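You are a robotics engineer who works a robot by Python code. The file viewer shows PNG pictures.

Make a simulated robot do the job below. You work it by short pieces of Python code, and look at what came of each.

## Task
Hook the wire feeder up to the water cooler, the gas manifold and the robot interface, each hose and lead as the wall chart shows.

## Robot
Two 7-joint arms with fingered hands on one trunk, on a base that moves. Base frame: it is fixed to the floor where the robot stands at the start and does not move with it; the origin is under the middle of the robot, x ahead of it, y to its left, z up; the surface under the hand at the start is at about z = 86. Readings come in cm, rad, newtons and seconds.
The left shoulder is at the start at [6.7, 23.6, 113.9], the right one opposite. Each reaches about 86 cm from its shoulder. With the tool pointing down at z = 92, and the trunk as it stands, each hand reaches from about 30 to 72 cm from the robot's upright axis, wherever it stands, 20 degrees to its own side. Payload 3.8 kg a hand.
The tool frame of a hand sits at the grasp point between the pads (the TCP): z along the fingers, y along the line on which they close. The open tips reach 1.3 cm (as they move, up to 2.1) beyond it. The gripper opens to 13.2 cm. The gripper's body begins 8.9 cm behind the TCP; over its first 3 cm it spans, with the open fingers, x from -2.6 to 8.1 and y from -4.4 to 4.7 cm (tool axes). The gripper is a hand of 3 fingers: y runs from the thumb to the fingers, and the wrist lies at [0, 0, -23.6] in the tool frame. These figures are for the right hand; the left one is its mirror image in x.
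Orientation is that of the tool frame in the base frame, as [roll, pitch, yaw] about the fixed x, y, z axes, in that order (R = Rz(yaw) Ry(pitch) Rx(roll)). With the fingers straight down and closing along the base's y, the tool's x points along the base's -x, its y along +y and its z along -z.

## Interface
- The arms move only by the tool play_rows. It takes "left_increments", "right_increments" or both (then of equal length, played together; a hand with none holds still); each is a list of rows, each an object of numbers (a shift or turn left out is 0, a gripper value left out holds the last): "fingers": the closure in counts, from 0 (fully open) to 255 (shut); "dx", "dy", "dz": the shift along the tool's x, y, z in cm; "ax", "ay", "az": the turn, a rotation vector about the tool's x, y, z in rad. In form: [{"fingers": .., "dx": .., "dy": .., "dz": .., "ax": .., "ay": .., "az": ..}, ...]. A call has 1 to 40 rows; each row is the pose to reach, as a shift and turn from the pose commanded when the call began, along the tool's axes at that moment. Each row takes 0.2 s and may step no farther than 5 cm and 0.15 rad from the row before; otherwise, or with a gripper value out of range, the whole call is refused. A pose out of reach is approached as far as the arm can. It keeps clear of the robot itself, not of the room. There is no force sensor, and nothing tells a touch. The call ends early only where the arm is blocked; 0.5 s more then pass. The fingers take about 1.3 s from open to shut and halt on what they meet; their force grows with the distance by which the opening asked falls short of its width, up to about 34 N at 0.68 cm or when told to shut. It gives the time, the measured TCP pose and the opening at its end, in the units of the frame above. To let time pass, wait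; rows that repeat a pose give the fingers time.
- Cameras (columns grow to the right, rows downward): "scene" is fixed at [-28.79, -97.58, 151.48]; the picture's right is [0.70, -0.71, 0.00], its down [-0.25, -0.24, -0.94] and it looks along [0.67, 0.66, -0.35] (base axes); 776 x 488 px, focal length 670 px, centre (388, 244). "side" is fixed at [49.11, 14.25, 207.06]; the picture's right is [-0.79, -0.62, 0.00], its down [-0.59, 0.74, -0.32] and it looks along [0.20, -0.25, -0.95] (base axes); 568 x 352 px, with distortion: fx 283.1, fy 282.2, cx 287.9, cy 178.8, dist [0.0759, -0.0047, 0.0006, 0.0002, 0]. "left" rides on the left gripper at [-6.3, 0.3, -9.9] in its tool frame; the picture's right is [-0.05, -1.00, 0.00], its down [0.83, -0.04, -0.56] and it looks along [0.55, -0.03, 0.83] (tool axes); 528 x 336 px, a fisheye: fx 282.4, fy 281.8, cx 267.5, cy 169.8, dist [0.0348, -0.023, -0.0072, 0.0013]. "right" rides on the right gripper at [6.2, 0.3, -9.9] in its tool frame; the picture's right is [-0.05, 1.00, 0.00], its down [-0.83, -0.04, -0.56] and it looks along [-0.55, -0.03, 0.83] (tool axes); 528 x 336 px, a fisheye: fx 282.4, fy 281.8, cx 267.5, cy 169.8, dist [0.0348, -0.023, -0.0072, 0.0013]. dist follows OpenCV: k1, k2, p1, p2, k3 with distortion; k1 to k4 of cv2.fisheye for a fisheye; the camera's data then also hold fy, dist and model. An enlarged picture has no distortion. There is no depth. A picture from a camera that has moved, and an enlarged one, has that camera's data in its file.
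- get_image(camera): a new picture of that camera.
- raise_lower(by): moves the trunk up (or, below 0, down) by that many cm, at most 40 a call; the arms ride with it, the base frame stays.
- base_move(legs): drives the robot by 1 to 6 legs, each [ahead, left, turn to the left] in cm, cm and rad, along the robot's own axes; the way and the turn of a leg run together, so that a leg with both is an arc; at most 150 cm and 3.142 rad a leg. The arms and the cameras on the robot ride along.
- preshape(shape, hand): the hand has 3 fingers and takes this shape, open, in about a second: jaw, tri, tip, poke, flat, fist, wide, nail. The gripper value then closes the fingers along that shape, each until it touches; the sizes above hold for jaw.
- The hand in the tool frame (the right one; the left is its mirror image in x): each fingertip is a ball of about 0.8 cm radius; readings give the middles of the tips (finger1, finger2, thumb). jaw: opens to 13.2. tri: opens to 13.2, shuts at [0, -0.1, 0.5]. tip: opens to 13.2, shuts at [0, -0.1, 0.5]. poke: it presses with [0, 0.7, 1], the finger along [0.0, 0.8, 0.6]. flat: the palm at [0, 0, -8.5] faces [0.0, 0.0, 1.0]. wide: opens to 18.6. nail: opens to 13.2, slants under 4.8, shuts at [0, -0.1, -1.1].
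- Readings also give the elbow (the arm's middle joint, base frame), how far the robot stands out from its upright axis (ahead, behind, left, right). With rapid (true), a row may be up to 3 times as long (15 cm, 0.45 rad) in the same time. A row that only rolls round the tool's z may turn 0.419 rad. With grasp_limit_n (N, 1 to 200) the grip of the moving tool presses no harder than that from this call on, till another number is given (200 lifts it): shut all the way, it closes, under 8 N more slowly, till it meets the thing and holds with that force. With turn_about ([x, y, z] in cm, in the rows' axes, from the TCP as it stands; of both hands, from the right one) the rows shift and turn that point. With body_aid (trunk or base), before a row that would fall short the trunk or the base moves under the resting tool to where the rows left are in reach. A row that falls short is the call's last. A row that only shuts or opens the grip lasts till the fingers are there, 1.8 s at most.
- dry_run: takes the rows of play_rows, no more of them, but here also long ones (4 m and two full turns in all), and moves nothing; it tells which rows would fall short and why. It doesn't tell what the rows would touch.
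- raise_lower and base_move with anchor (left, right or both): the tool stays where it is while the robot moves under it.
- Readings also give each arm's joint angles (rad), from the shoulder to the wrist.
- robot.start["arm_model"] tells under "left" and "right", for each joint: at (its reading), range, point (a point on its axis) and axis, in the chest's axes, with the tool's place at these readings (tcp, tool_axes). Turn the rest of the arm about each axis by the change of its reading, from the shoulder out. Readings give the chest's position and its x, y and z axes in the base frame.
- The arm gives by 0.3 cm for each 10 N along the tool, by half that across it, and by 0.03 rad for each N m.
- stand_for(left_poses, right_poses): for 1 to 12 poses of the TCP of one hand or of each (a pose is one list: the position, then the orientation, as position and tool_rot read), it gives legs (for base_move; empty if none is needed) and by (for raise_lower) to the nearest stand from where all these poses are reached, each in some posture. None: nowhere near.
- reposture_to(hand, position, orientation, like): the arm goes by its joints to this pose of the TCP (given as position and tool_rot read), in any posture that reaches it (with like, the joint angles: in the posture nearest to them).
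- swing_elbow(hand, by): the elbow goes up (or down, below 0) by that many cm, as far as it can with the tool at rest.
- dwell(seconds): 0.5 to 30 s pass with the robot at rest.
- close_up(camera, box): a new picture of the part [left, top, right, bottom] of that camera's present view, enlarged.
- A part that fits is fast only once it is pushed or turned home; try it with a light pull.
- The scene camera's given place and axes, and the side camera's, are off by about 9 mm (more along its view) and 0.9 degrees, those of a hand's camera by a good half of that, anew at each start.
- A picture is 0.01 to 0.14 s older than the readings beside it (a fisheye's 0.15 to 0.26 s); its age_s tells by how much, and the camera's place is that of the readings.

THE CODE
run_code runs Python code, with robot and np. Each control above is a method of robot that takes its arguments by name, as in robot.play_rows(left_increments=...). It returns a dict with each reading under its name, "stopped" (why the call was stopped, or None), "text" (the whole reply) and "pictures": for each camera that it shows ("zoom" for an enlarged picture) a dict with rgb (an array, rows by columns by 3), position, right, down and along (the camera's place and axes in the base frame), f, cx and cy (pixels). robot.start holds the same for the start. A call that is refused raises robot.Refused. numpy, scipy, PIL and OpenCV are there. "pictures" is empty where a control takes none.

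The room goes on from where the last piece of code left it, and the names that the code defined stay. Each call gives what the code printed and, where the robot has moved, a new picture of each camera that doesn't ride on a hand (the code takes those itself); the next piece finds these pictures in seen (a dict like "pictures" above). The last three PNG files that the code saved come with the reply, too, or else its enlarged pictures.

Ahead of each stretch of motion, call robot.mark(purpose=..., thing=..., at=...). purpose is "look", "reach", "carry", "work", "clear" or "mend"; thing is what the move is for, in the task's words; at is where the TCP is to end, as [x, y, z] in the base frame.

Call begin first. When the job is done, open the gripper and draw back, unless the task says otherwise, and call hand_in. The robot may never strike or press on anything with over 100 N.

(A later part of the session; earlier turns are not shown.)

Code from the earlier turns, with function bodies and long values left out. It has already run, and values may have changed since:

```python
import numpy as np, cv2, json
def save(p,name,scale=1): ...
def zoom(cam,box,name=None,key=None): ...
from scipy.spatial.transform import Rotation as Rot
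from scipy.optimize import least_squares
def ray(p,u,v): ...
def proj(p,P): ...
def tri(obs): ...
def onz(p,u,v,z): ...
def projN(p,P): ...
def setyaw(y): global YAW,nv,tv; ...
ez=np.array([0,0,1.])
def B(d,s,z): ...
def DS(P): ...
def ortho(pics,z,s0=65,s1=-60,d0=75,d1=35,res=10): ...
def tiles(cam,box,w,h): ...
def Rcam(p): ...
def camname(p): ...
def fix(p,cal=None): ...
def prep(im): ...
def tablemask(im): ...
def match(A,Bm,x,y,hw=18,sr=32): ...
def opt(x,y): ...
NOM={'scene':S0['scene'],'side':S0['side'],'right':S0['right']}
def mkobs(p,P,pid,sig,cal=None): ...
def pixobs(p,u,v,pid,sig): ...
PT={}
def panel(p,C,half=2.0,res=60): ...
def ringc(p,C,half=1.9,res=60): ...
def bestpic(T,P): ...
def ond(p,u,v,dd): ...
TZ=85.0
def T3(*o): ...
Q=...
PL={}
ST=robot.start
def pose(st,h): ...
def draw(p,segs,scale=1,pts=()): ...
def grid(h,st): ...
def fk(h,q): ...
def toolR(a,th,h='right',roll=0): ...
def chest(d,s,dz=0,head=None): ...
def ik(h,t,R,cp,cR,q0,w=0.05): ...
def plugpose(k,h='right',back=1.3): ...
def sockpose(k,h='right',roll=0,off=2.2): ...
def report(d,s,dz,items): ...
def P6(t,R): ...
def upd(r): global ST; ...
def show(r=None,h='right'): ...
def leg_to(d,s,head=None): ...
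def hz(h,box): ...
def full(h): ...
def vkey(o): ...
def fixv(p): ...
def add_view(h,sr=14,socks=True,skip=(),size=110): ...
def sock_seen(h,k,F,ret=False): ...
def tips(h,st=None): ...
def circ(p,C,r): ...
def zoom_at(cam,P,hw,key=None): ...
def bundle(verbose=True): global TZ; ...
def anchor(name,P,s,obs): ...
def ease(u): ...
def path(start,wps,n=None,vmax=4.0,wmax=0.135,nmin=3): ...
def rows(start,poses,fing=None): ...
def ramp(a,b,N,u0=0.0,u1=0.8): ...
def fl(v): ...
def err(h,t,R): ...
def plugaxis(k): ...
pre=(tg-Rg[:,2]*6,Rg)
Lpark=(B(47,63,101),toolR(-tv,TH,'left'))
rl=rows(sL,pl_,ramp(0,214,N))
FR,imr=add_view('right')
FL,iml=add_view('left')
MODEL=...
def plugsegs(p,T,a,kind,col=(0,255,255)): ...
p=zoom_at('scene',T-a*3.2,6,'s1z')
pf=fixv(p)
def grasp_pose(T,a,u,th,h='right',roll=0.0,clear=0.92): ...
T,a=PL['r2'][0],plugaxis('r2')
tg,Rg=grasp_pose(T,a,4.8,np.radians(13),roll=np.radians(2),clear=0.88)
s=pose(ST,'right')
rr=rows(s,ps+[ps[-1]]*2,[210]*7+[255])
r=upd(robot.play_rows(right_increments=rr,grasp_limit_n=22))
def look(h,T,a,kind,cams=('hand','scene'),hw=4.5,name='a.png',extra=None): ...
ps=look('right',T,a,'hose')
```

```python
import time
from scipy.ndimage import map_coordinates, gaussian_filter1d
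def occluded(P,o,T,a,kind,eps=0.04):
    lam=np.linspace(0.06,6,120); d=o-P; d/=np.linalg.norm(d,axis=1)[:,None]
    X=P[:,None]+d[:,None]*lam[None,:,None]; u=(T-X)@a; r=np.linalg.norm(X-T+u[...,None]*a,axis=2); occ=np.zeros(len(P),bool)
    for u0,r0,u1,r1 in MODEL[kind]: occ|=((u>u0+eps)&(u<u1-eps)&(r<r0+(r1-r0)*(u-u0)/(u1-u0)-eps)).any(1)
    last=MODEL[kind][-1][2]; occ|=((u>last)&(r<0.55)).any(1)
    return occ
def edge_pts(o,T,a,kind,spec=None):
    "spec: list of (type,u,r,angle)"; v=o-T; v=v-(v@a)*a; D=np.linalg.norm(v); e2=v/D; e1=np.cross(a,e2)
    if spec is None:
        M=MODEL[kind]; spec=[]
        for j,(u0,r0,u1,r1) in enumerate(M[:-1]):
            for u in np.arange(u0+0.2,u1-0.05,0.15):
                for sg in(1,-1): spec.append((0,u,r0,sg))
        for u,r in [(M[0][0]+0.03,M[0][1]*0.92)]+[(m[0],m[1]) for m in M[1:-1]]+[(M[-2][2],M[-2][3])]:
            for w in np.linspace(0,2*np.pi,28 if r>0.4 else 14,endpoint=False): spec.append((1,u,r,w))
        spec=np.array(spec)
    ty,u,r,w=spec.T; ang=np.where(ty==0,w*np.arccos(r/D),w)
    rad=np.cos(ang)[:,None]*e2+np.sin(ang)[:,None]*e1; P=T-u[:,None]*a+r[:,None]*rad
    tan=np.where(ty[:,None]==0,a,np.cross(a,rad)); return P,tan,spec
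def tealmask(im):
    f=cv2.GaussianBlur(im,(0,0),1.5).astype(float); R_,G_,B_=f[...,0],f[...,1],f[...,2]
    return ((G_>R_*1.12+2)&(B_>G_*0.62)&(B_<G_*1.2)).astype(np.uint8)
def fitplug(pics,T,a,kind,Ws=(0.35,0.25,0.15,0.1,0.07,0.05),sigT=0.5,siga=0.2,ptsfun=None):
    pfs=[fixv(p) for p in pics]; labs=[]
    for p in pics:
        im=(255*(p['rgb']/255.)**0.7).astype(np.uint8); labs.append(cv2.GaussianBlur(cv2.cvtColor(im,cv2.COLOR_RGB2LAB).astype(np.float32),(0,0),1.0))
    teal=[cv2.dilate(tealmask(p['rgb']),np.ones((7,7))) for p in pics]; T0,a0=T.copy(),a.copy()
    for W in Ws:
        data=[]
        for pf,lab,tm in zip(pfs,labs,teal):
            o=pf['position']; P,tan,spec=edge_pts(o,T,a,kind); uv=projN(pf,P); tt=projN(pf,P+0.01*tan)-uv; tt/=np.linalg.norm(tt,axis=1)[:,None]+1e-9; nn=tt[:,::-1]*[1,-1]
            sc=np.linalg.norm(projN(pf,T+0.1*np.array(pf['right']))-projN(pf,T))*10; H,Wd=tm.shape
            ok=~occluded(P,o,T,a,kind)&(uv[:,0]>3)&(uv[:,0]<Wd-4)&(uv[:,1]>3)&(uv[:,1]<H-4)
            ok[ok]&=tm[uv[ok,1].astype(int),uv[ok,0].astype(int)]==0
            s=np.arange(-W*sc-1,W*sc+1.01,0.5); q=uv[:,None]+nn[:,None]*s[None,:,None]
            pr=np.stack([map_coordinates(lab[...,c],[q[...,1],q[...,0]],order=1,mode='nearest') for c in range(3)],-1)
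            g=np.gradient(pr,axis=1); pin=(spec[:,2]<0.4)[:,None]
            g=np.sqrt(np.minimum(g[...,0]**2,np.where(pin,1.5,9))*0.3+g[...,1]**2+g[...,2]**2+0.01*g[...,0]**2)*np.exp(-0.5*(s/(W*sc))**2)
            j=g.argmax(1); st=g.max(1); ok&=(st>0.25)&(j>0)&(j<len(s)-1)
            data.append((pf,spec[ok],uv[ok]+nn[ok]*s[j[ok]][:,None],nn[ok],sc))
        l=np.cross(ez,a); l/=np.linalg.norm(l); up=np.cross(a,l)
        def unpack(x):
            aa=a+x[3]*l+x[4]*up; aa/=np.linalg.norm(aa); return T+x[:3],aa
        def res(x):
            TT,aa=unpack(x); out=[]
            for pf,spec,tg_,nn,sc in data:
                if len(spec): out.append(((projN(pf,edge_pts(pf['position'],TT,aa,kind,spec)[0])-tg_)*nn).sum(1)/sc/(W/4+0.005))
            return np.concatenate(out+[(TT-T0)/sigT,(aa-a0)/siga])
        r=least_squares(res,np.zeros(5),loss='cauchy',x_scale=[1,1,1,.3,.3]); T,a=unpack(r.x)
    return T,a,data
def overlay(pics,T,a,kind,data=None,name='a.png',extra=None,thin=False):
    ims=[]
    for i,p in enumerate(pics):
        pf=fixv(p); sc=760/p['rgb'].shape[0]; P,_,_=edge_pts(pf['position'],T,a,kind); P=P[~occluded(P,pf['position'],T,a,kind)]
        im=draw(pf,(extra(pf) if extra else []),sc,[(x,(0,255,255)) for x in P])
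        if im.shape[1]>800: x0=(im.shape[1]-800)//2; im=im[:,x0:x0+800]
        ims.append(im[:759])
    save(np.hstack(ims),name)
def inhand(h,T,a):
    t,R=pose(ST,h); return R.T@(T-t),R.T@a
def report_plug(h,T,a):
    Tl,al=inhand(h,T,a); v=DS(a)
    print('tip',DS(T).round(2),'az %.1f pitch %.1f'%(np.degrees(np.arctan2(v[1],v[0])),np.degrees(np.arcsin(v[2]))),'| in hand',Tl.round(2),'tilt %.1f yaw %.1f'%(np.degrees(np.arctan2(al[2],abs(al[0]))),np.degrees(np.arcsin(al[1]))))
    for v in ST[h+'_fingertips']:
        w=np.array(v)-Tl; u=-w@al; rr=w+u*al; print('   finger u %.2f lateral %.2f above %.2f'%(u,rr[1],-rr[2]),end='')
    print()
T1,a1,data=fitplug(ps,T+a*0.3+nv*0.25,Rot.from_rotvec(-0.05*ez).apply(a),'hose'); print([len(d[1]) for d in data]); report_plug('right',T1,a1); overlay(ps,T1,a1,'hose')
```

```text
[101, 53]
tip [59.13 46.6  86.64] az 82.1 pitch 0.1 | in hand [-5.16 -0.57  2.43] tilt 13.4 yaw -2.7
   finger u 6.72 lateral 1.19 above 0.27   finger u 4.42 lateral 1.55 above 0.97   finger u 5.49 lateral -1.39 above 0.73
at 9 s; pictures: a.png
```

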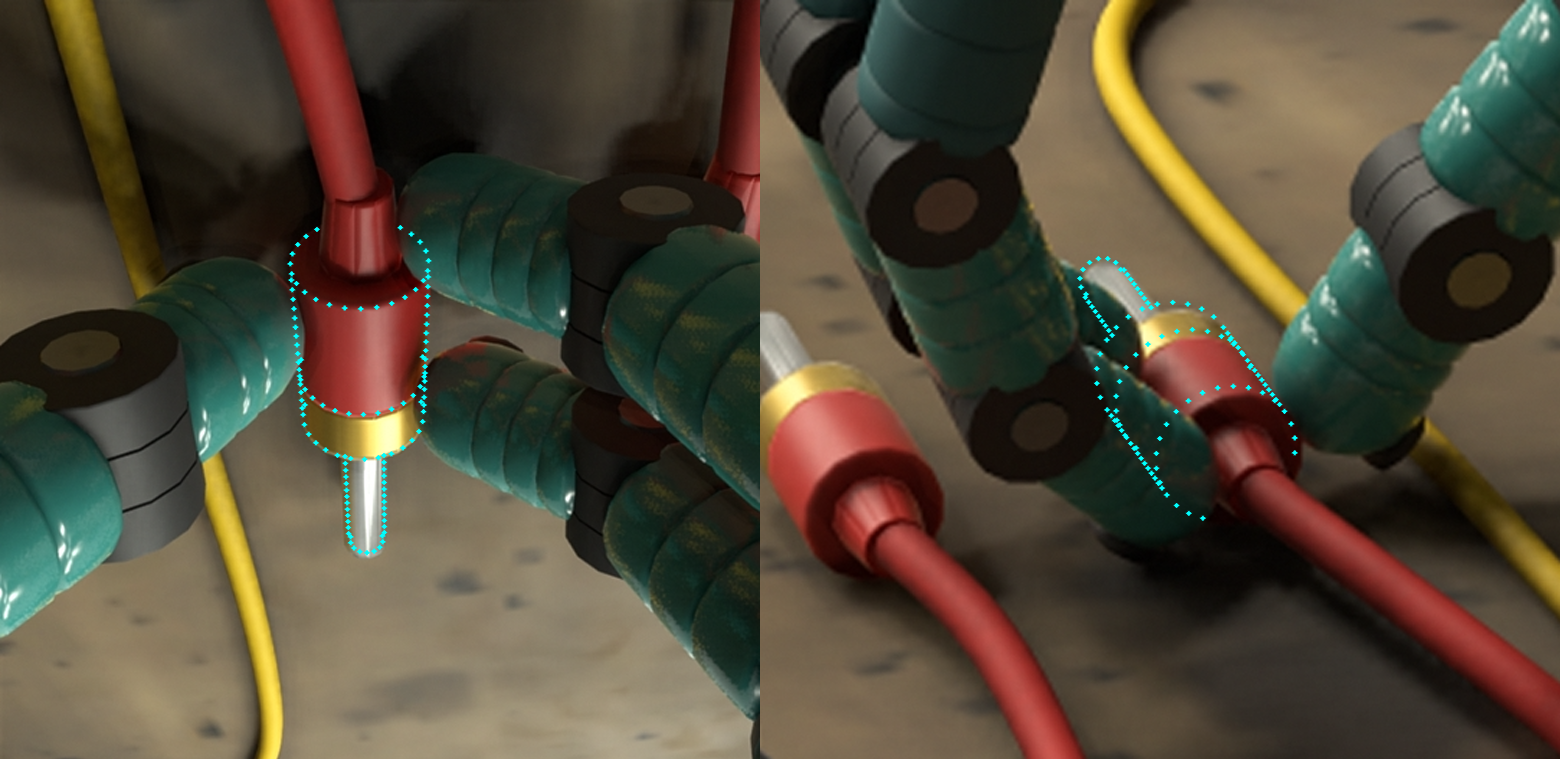

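```python
HT=inhand('right',T1,a1)
s=pose(ST,'right'); t1=s[0]+ez*4.0+nv*0.3-tv*0.8
ps_=path(s,[(t1,s[1])],n=6)
robot.mark(purpose='carry',thing='red hose',at=fl(PT['F_WO']-nv*2.5))
r=upd(robot.play_rows(right_increments=rows(s,ps_))); show(); print(err('right',t1,s[1]))
def measure(h,kind,cams=('hand','scene'),hw=4.5,name='a.png',Ws=(0.35,0.25,0.15,0.1,0.07,0.05),extra=None,ahead=2.5):
    global HT,PICS
    t,R=pose(ST,h); T,a=t+R@HT[0],R@HT[1]
    PICS=[zoom_at(h if c=='hand' else c,T-a*ahead,hw*(1.5 if c in('scene','side') else 1)) for c in cams]
    T,a,data=fitplug(PICS,T,a,kind,Ws); print('edges',[len(d[1]) for d in data]); report_plug(h,T,a); overlay(PICS,T,a,kind,name=name,extra=extra)
    HT=inhand(h,T,a); return T,a
T,a=measure('right','hose')
```

```text
t=11.2 right stopped: None DS [58.57 40.32 91.56] gap 0.0 q [ 2.12  0.44 -1.65  1.29 -1.15  1.1   1.3 ] elbow [ 47.   8. 121.] tips [[1.17, 0.09, 0.41], [-1.15, 0.19, 0.28], [-0.06, -0.29, 0.19]]
([0.17, 0.03, -0.26], [0.0008, -0.002, 0.0015])
edges [22, 17]
tip [59.89 46.12 90.55] az 80.9 pitch -1.1 | in hand [-5.5  -0.83  2.34] tilt 14.5 yaw -4.1
   finger u 6.99 lateral 0.43 above 0.18   finger u 4.79 lateral 0.68 above 0.86   finger u 5.83 lateral 0.13 above 0.69
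at 11 s; pictures: scene, side, a.png
```

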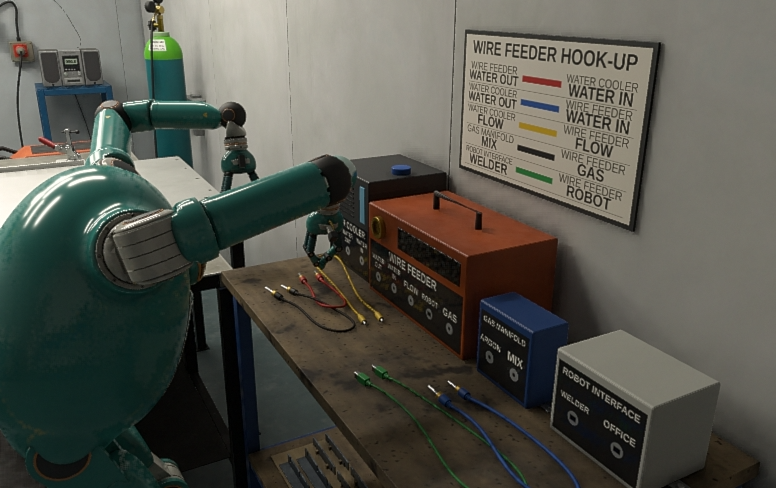

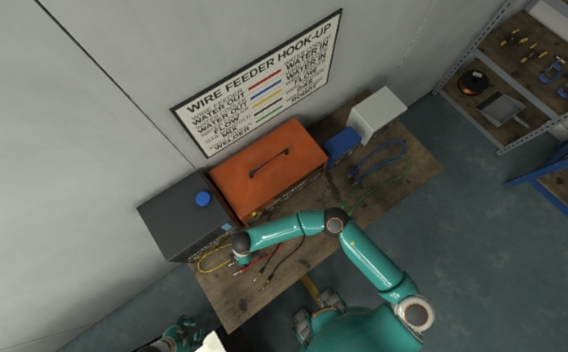

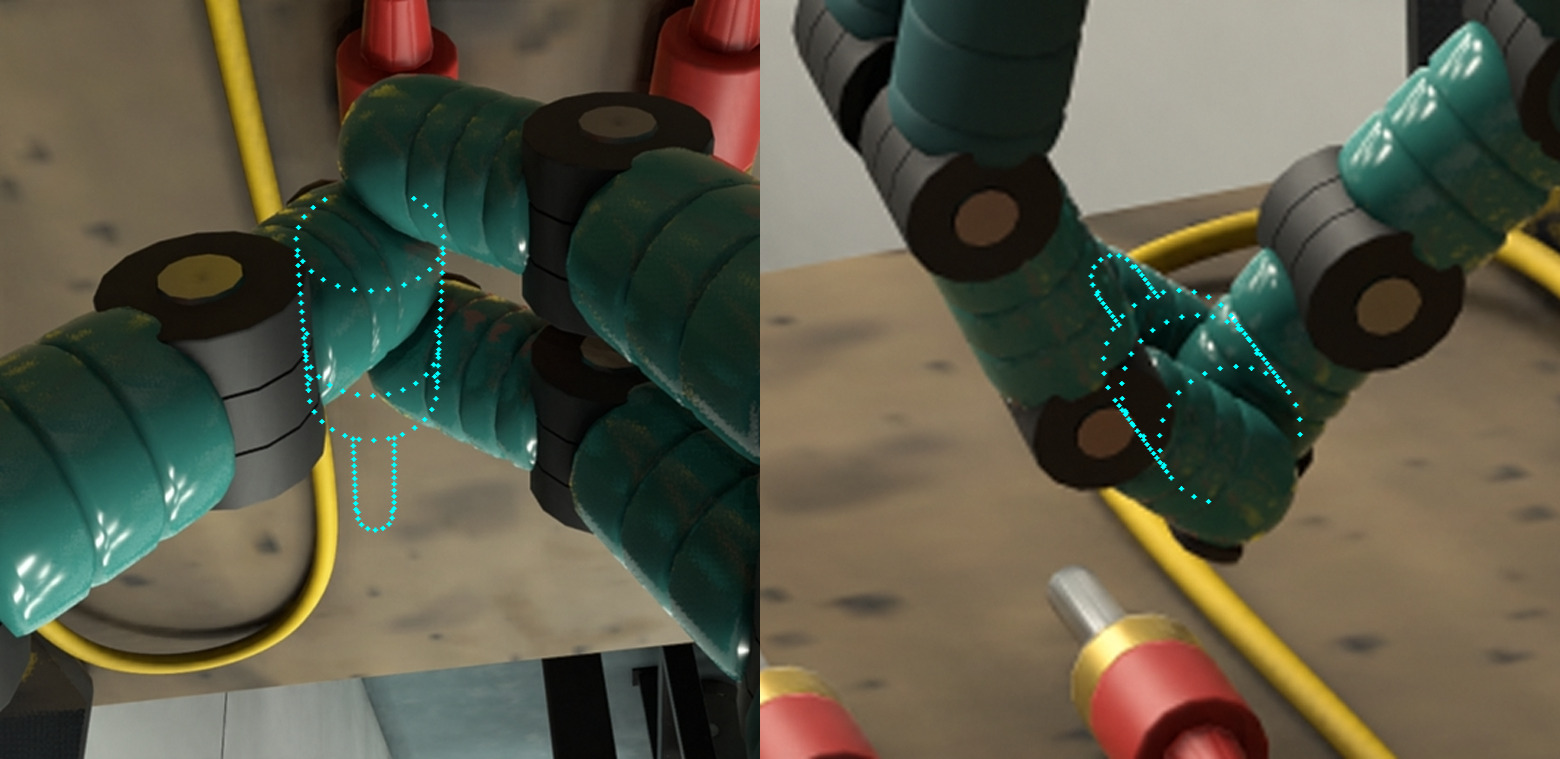

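```python
def topmap(cam,d0,d1,s0,s1,z,res=40,size=None):
    F=NOM[cam] if cam in('scene','side') else full(cam); Ff=fixv(F); H,W=F['rgb'].shape[:2]
    gd,gs=np.meshgrid(np.linspace(d0,d1,15),np.linspace(s0,s1,15)); uv=projN(Ff,gd.reshape(-1,1)*nv+gs.reshape(-1,1)*tv+z*ez)
    lo=np.maximum(uv.min(0)-3,0); hi=np.minimum(uv.max(0)+3,[W,H]); w,h=(W/6,H/6) if cam in('scene','side') else (size or 150,size or 150); T=[]
    for y in np.arange(lo[1],hi[1],h*0.9):
        for x in np.arange(lo[0],hi[0],w*0.9):
            x_=min(x,W-w); y_=min(y,H-h); T.append(fixv(hz(cam,[x_,y_,x_+w,y_+h])))
    im=ortho(T,z,s0=s0,s1=s1,d0=d0,d1=d1,res=res); step=2 if res>=25 else 5
    for d in range(int(np.ceil(d1/step))*step,int(d0)+1,step):
        y=int((d0-d)*res); cv2.line(im,(0,y),(12,y),(255,255,255),1); cv2.putText(im,str(d),(14,y+5),0,0.45,(255,255,255),1,cv2.LINE_AA)
        for s in range(int(np.ceil(s1/step))*step,int(s0)+1,step): cv2.circle(im,(int((s0-s)*res),y),1,(0,255,255),-1)
    for s in range(int(np.ceil(s1/step))*step,int(s0)+1,step):
        x=int((s0-s)*res); cv2.putText(im,str(s),(x-8,14),0,0.45,(255,255,255),1,cv2.LINE_AA)
    return im
save(np.vstack([topmap('right',64,50,52,26,TZ+0.25),topmap('scene',64,50,52,26,TZ+0.25)]),'b.png')
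pics=[zoom_at('right',T1-a1*4,5),zoom_at('scene',T1-a1*3,7),zoom_at('left',T1-a1*3,6)]
T2,a2,data=fitplug(pics[:2],T1+ez*0.1,a1,'hose',Ws=(0.6,0.4,0.25,0.15,0.1,0.07)); report_plug('right',T2,a2); overlay(pics,T2,a2,'hose')
```

```text
tip [59.47 46.56 86.66] az 82.0 pitch 0.5 | in hand [-4.97 -0.52  6.23] tilt 13.0 yaw -2.8
   finger u 7.31 lateral 0.24 above 4.17   finger u 5.09 lateral 0.45 above 4.80   finger u 6.15 lateral -0.08 above 4.65
at 11 s; pictures: b.png
```

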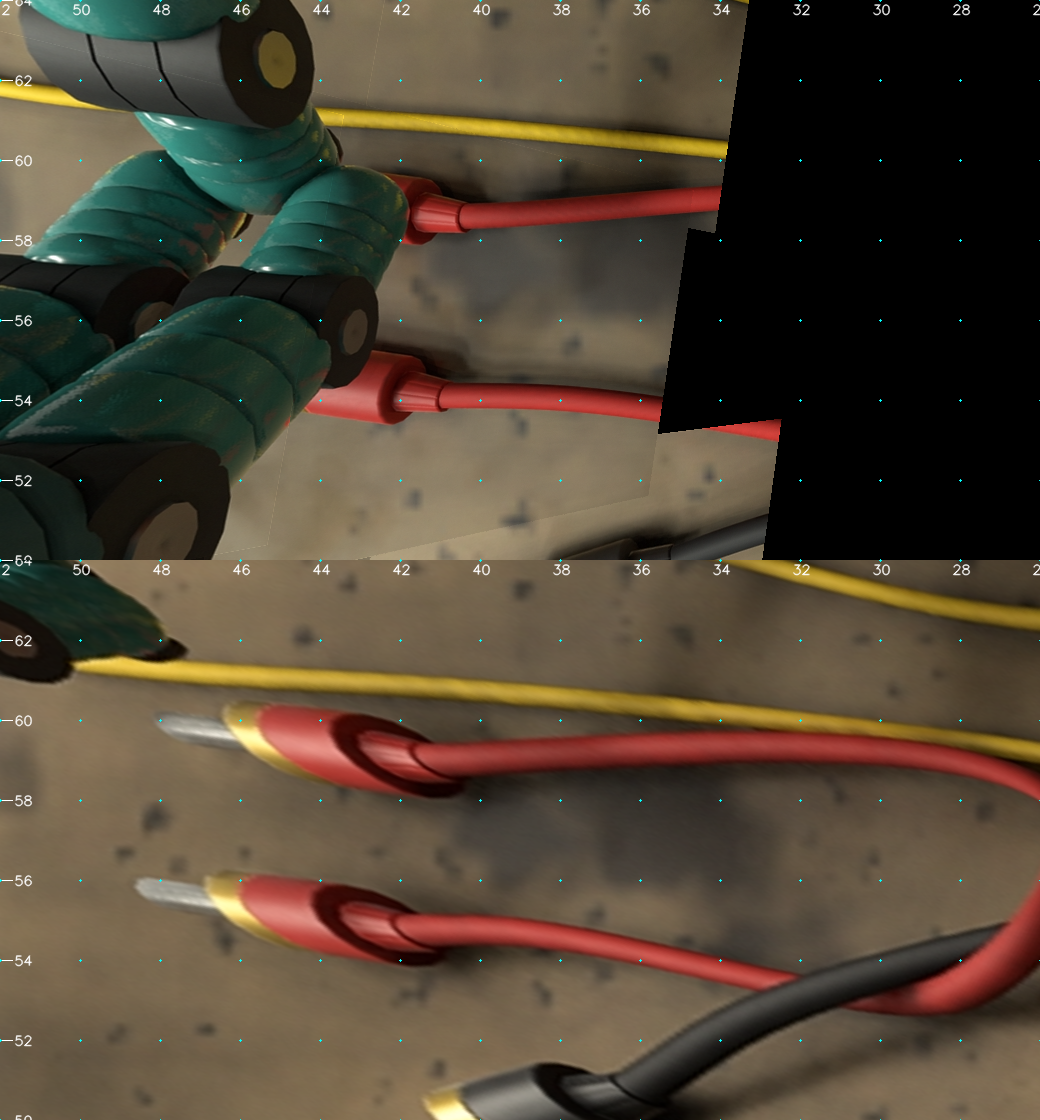

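View /workdir/runs/start0/a.png

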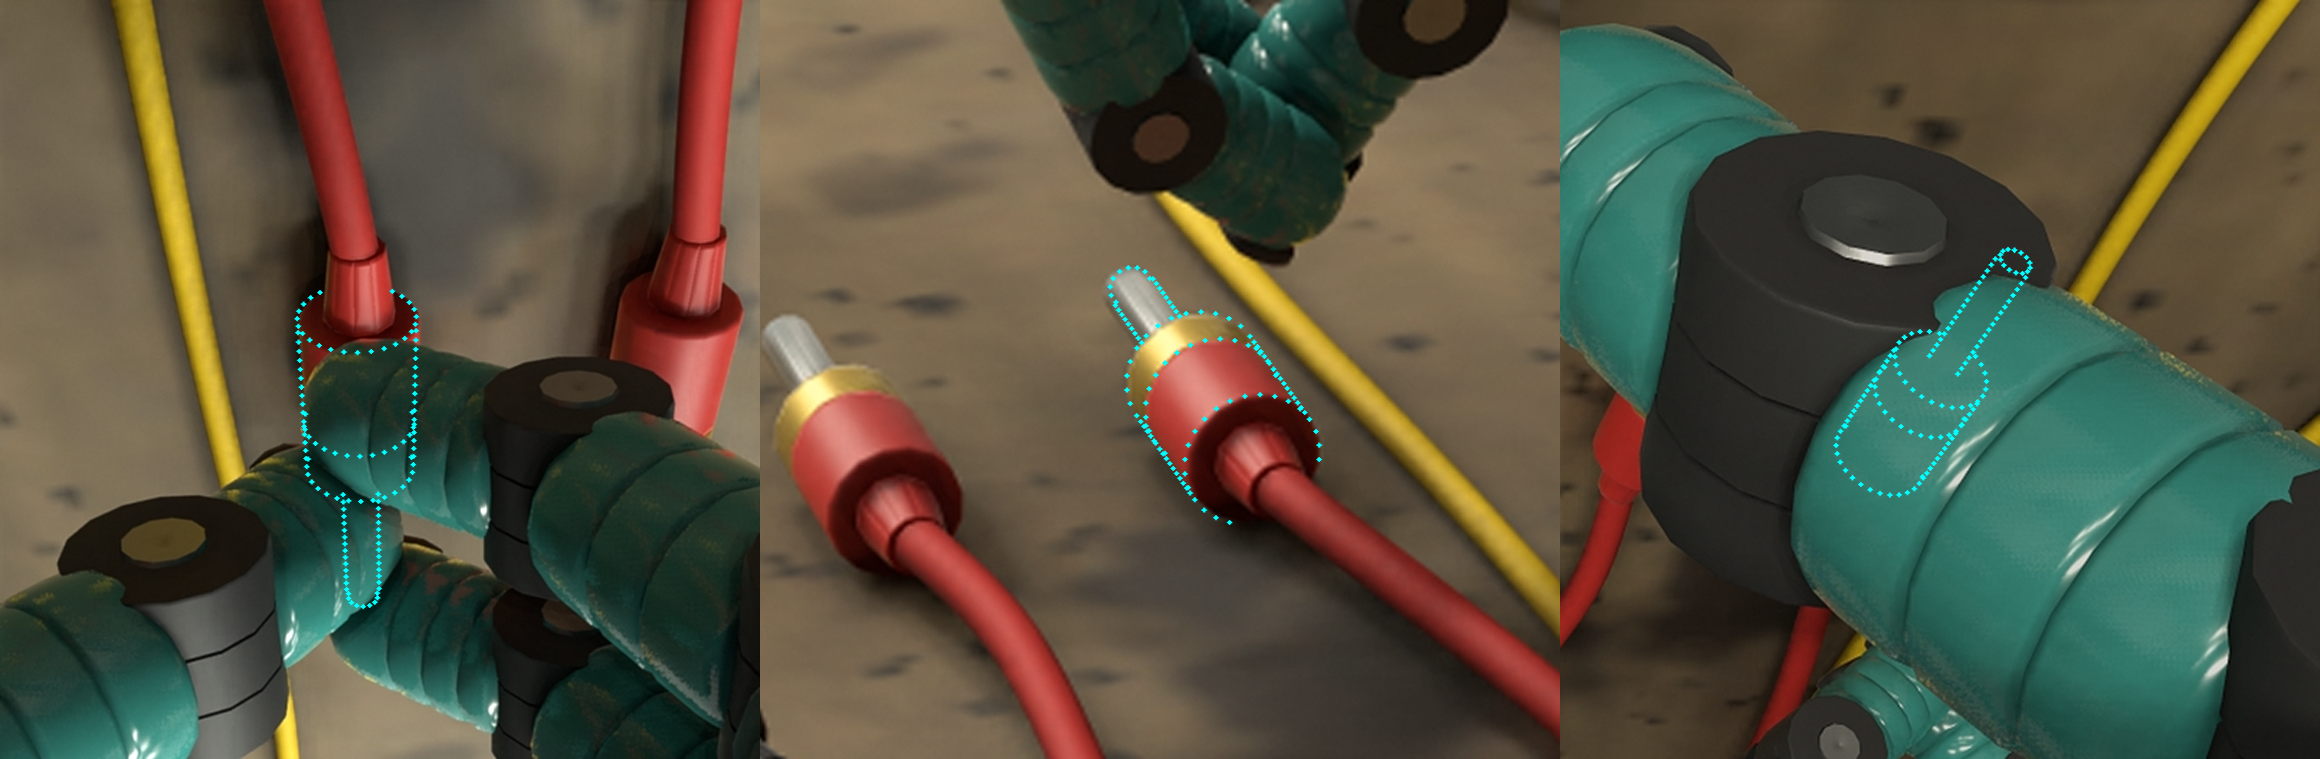

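```python
def cnt(g): return 255*(1-(g+0.05)/13.2)
T2=T2+(-ez*0+0); T2=T2+(fixv(pics[1])['position']-T2)*((TZ+0.8-T2[2])/(151.5-T2[2])); a2[2]=0; a2/=np.linalg.norm(a2); print(DS(T2))
TH=np.radians(11)
a3=Rot.from_rotvec(0.02*ez).apply(a2)
for rl_ in(4,-4):
    t_,R_=grasp_pose(T2,a2,4.3,TH,roll=np.radians(rl_),clear=0.9); print(rl_,DS(t_).round(2),[DS(t_+R_@np.array(v)).round(2) for v in([1.21,1.7,0.5],[-1.23,1.7,0.5],[0,-1.8,0.42])])
```

```text
[59.36205149 46.29372598 86.77663323]
4 [58.81 42.03 87.48] [array([56.93, 41.19, 86.88]), array([57.3 , 43.56, 87.34]), array([60.58, 41.86, 86.94])]
-4 [58.7  42.04 87.71] [array([56.92, 41.19, 86.88]), array([57.22, 43.57, 87.34]), array([60.52, 41.87, 87.43])]
at 11 s; pictures: none, as the robot has not moved
```

```python
T2m=T2+a2*0.1
tA,RA=grasp_pose(T2m,a2,4.3,TH,roll=np.radians(4),clear=0.9)
l=np.cross(ez,a2)
s=pose(ST,'right')
w1=(tA+ez*2.6,RA); w2=(tA+ez*0.6,RA); w3=(tA+ez*0.55+l*0.78,RA)
p1=path(s,[w1],n=3); p2=path(w1,[w2],n=3); p3=path(w2,[w3],n=3)
f=[cnt(2.3)]*6+[cnt(1.9)]*3
robot.mark(purpose='mend',thing='red hose',at=fl(w3[0]))
r=upd(robot.play_rows(right_increments=rows(s,p1+p2+p3,f),grasp_limit_n=10)); show(); print(err('right',*w3),[DS(v).round(2) for v in tips('right')])
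HT=inhand('right',T2m+l*0.5,a2)
T,a=measure('right','hose',Ws=(0.5,0.35,0.25,0.15,0.1,0.07,0.05))
```

```text
t=13.5 right stopped: None DS [58.09 42.25 87.92] gap 1.96 q [ 2.09  0.32 -1.67  1.17 -1.15  1.11  1.33] elbow [ 47.  11. 119.] tips [[1.23, 1.84, 0.51], [-1.25, 1.8, 0.44], [-0.02, -1.89, 0.4]]
([0.03, 0.01, -0.11], [0.0039, -0.0041, 0.0028]) [array([56.07, 41.41, 87.3 ]), array([56.47, 43.79, 87.85]), array([59.94, 42.09, 87.41])]
edges [118, 112]
tip [58.91 46.42 86.67] az 84.8 pitch 0.9 | in hand [-3.92 -0.34  2.04] tilt 10.6 yaw 2.6
   finger u 5.24 lateral 2.42 above 0.57   finger u 2.82 lateral 2.27 above 1.08   finger u 4.20 lateral -1.36 above 0.87
at 13 s; pictures: scene, side, a.png
```

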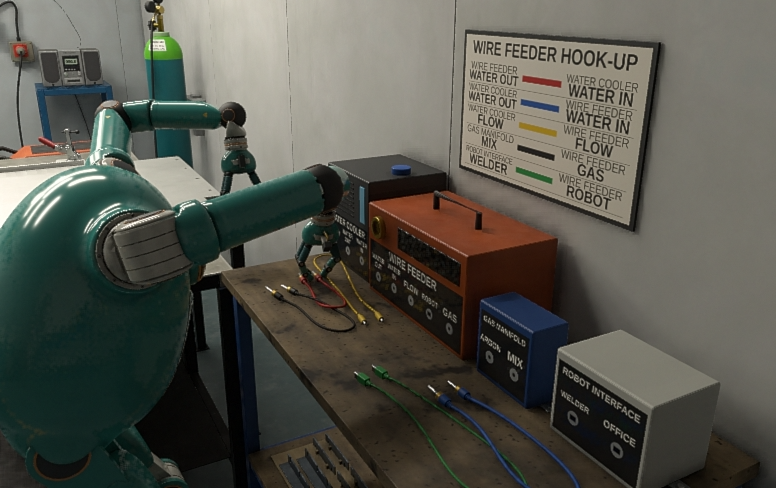

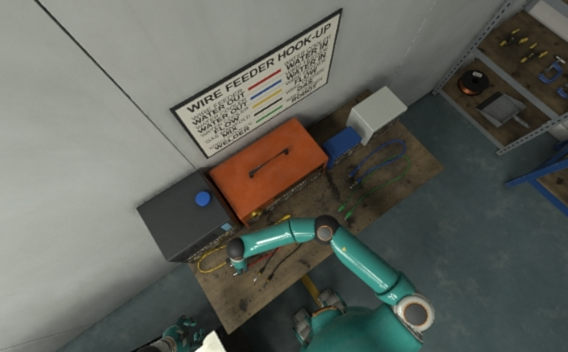

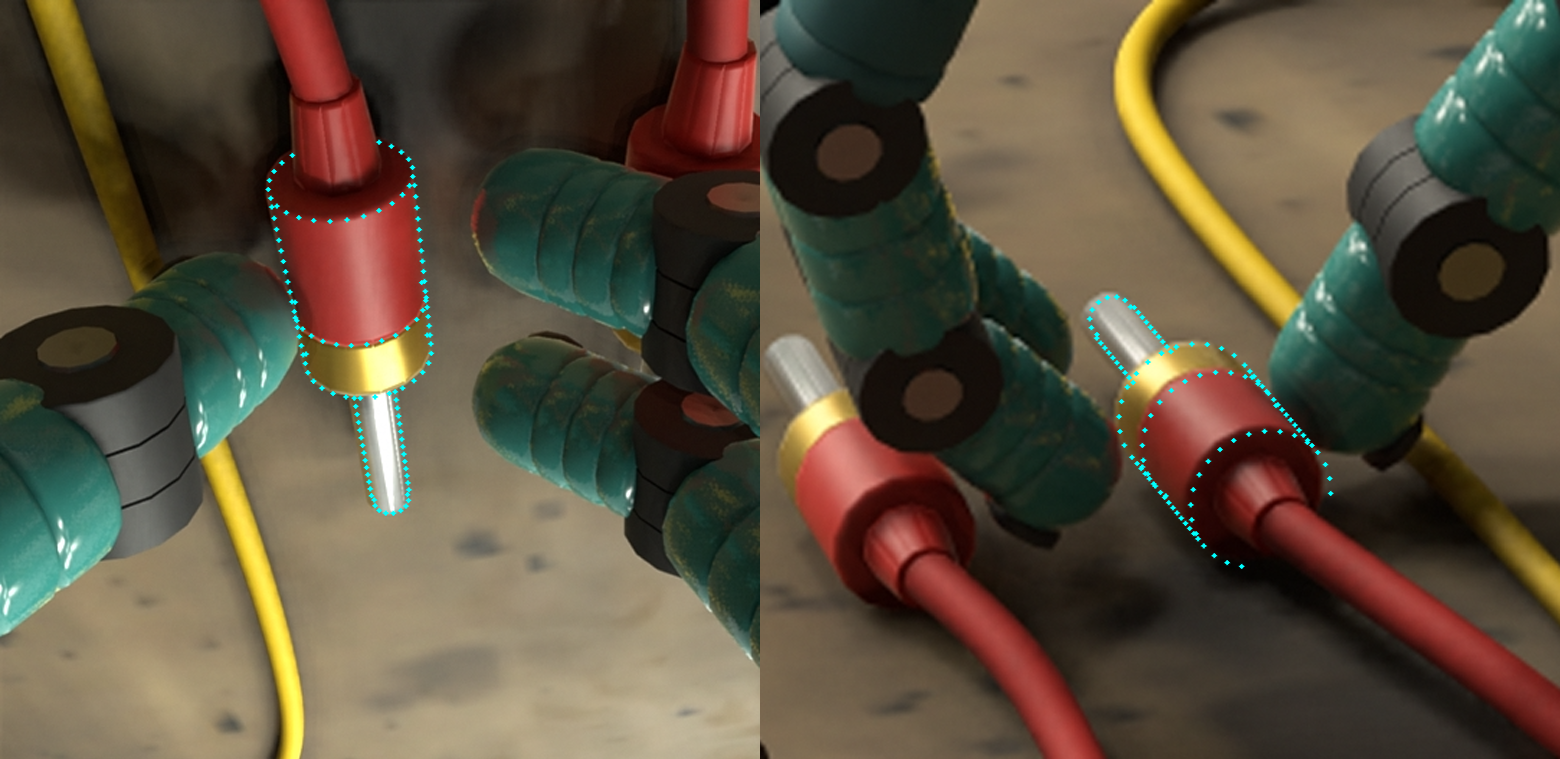

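```python
s=pose(ST,'right'); ah=a.copy(); ah[2]=0; ah/=np.linalg.norm(ah); l=np.cross(ez,ah)
W_=[(s[0]+l*0.08-ez*0.15-ah*0.08,s[1]),(s[0]+l*0.05-ez*0.35-ah*0.15,s[1]),(s[0]-l*0.05-ez*0.5-ah*0.17,s[1])]
W_+=[W_[-1]]*2
robot.mark(purpose='reach',thing='red hose',at=fl(W_[-1][0]))
HT0=(T.copy(),a.copy())
r=upd(robot.play_rows(right_increments=rows(s,W_,[cnt(1.6)]*4+[255]),grasp_limit_n=8)); show(); print(err('right',*W_[-1]),[DS(v).round(2) for v in tips('right')])
HT=inhand('right',T+l*0.35,Rot.from_rotvec(-0.03*ez).apply(a))
T,a=measure('right','hose',Ws=(0.5,0.35,0.25,0.15,0.1,0.07,0.05))
```

```text
t=15.0 right stopped: None DS [58.24 42.14 87.61] gap 1.28 q [ 2.08  0.32 -1.68  1.17 -1.16  1.1   1.33] elbow [ 46.  11. 118.] tips [[1.25, 1.32, 0.43], [-1.21, 1.42, 0.56], [-0.06, -1.5, 0.42]]
([0.12, 0.06, 0.19], [0.0024, -0.0043, -0.0028]) [array([56.74, 41.2 , 87.02]), array([57.  , 43.62, 87.39]), array([59.72, 42.07, 87.12])]
edges [109, 63]
tip [58.5  46.49 86.42] az 85.5 pitch -3.2 | in hand [-4.02  0.27  2.04] tilt 14.8 yaw 3.2
   finger u 5.44 lateral 1.35 above 0.22   finger u 3.03 lateral 1.32 above 0.71   finger u 4.34 lateral -1.53 above 0.51
at 15 s; pictures: scene, side, a.png
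```

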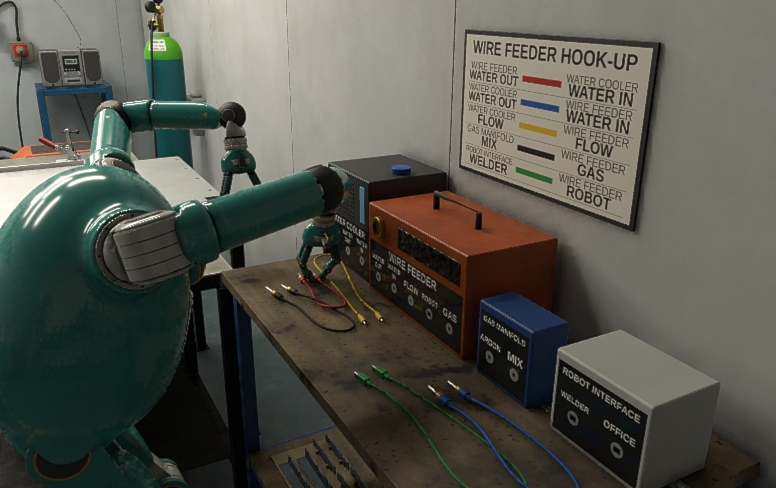

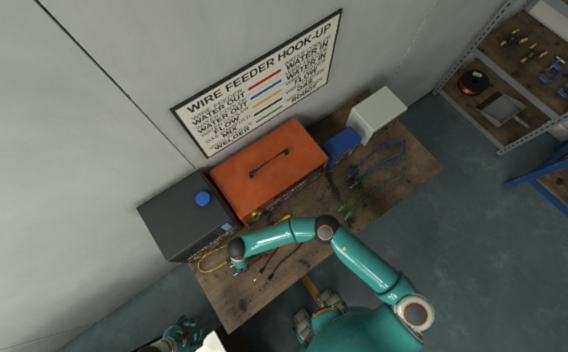

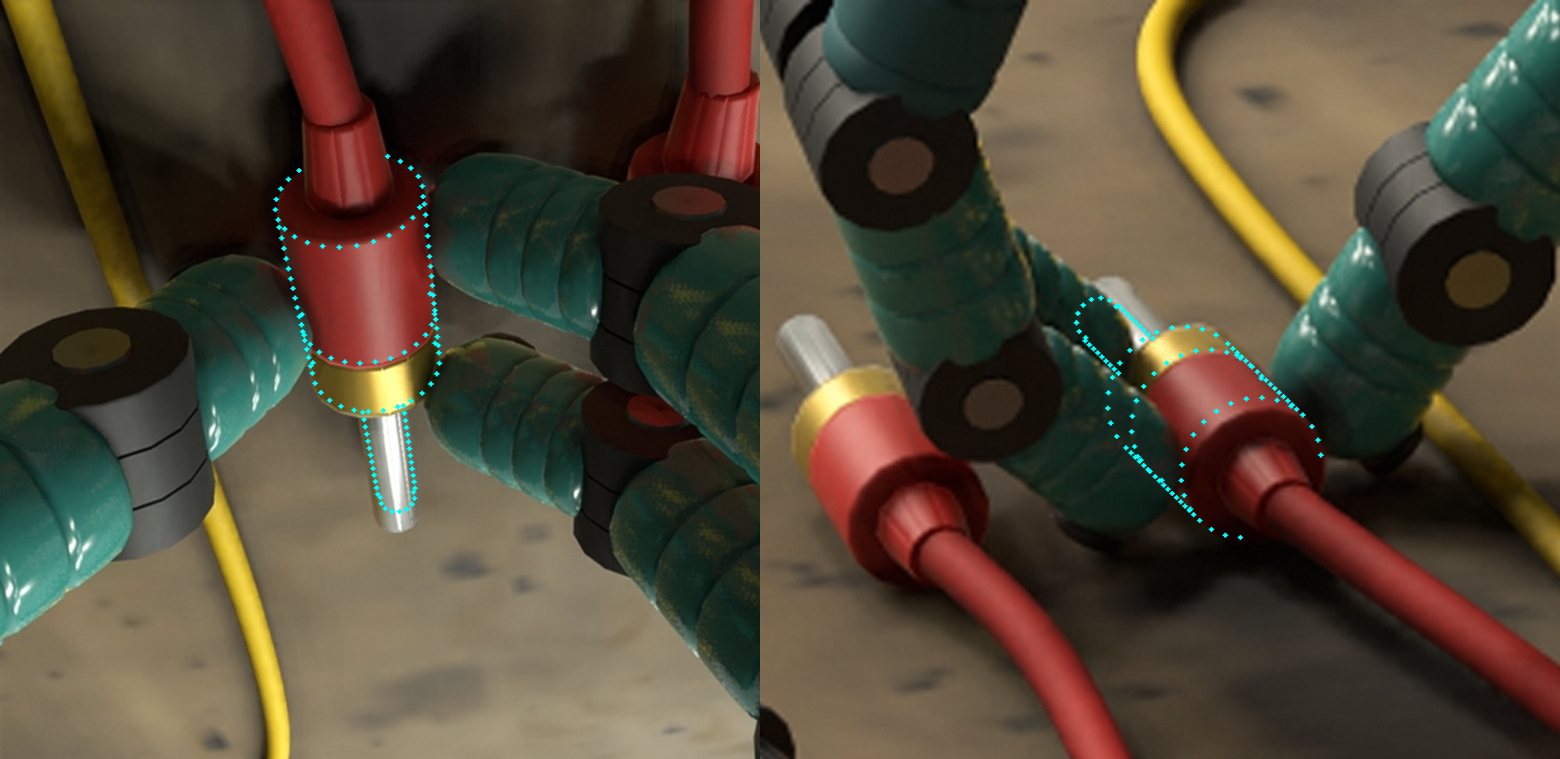

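```python
HT=inhand('right',T+ez*0.3,np.array([a[0],a[1],0.0])/np.linalg.norm(a[:2]))
s=pose(ST,'right'); t1=s[0]+ez*4.0
ps_=path(s,[(t1,s[1])],n=6)
robot.mark(purpose='carry',thing='red hose',at=fl(PT['F_WO']-nv*2.5))
r=upd(robot.play_rows(right_increments=rows(s,ps_))); show(); print(err('right',t1,s[1]))
T,a=measure('right','hose')
```

```text
t=16.7 right stopped: None DS [58.15 42.15 91.35] gap 0.01 q [ 2.13  0.35 -1.64  1.18 -1.12  1.16  1.33] elbow [ 46.  11. 120.] tips [[1.17, 0.64, 0.5], [-1.27, 0.48, 0.51], [0.09, -0.48, 0.42]]
([-0.1, 0.01, -0.26], [-0.0025, 0.0034, 0.0006])
edges [21, 22]
tip [58.23 46.3  90.2 ] az 86.3 pitch -3.7 | in hand [-3.81  0.41  1.96] tilt 15.2 yaw 3.9
   finger u 5.16 lateral 0.58 above 0.11   finger u 2.82 lateral 0.26 above 0.71   finger u 4.22 lateral -0.60 above 0.43
at 17 s; pictures: scene, side, a.png
```

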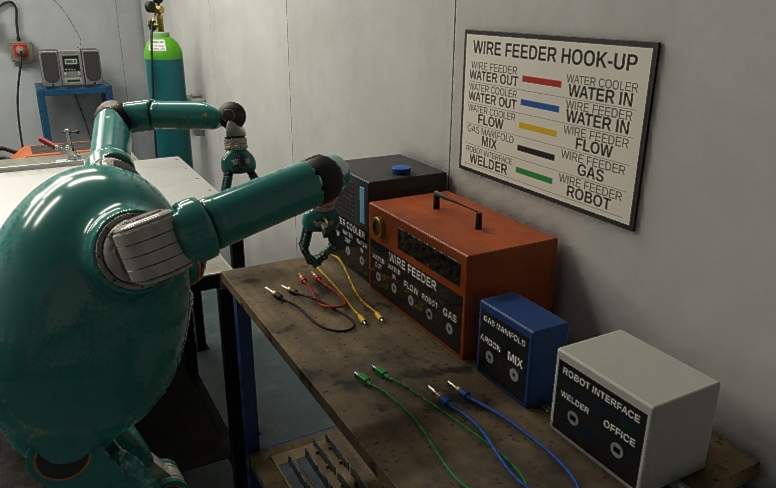

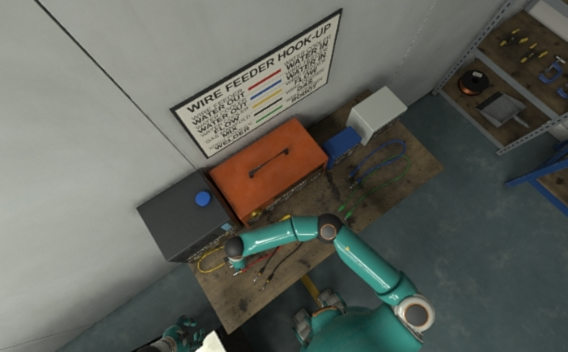

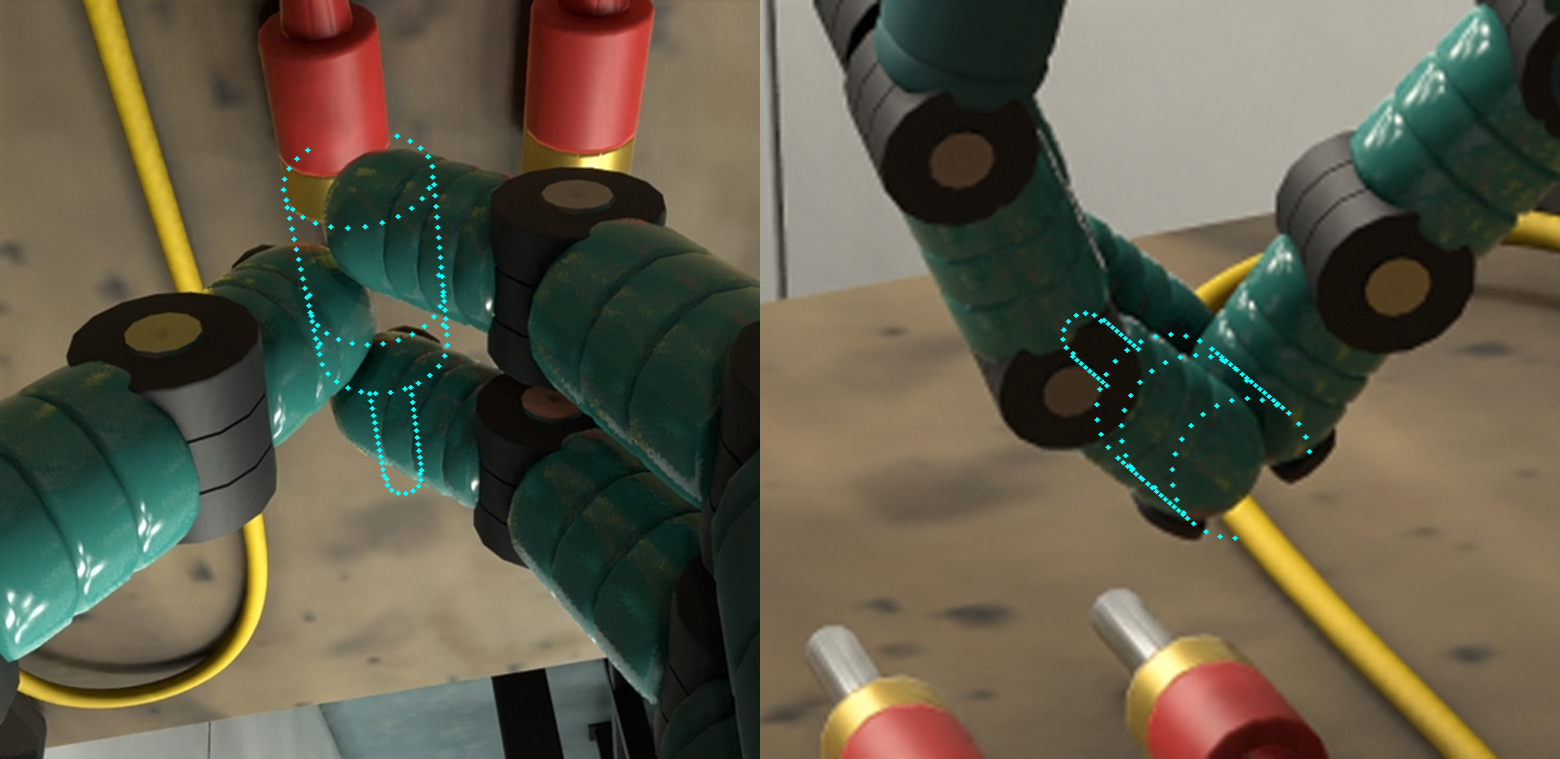

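```python
robot.mark(purpose='mend',thing='red hose',at=fl(pose(ST,'right')[0]))
r=upd(robot.preshape(shape='nail',hand='right')); show()
s=pose(ST,'right')
R1=toolR(ah,np.radians(4)); t1=s[0]+ez*0.0-ah*0.4
ps_=path(s,[(t1,R1)],n=5)
r=upd(robot.play_rows(right_increments=rows(s,ps_,ramp(0,cnt(2.6),5,0,1)))); show()
t,R=pose(ST,'right')
p=zoom_at('scene',t-ez*0.5,9,'s_nail'); pf=fixv(p); save(draw(pf,[(circ(pf,C,0.8),(255,0,0)) for C in tips('right')],1.5),'a.png')
p=zoom_at('right',t,5.5,'r_nail'); pf=fixv(p); save(draw(pf,[(circ(pf,C,0.8),(255,0,0)) for C in tips('right')],2),'b.png')
p=zoom_at('left',t,7,'l_nail'); pf=fixv(p); save(draw(pf,[(circ(pf,C,0.8),(255,0,0)) for C in tips('right')],2),'c.png')
```

```text
t=17.7 right stopped: None DS [58.16 42.14 91.35] gap 12.3 q [ 2.13  0.35 -1.64  1.18 -1.12  1.16  1.33] elbow [ 46.  11. 120.] tips [[1.26, 7.12, 0.74], [-1.26, 7.02, 0.73], [-0.03, -6.91, 0.61]]
t=19.2 right stopped: None DS [58.2  41.76 91.39] gap 6.64 q [ 2.18  0.27 -1.68  1.11 -1.14  1.26  1.31] elbow [ 46.  14. 121.] tips [[1.2, 3.28, -0.81], [-1.17, 3.26, -0.69], [-0.01, -4.56, 0.41]]
at 20 s; pictures: scene, side, a.png, b.png, c.png
```

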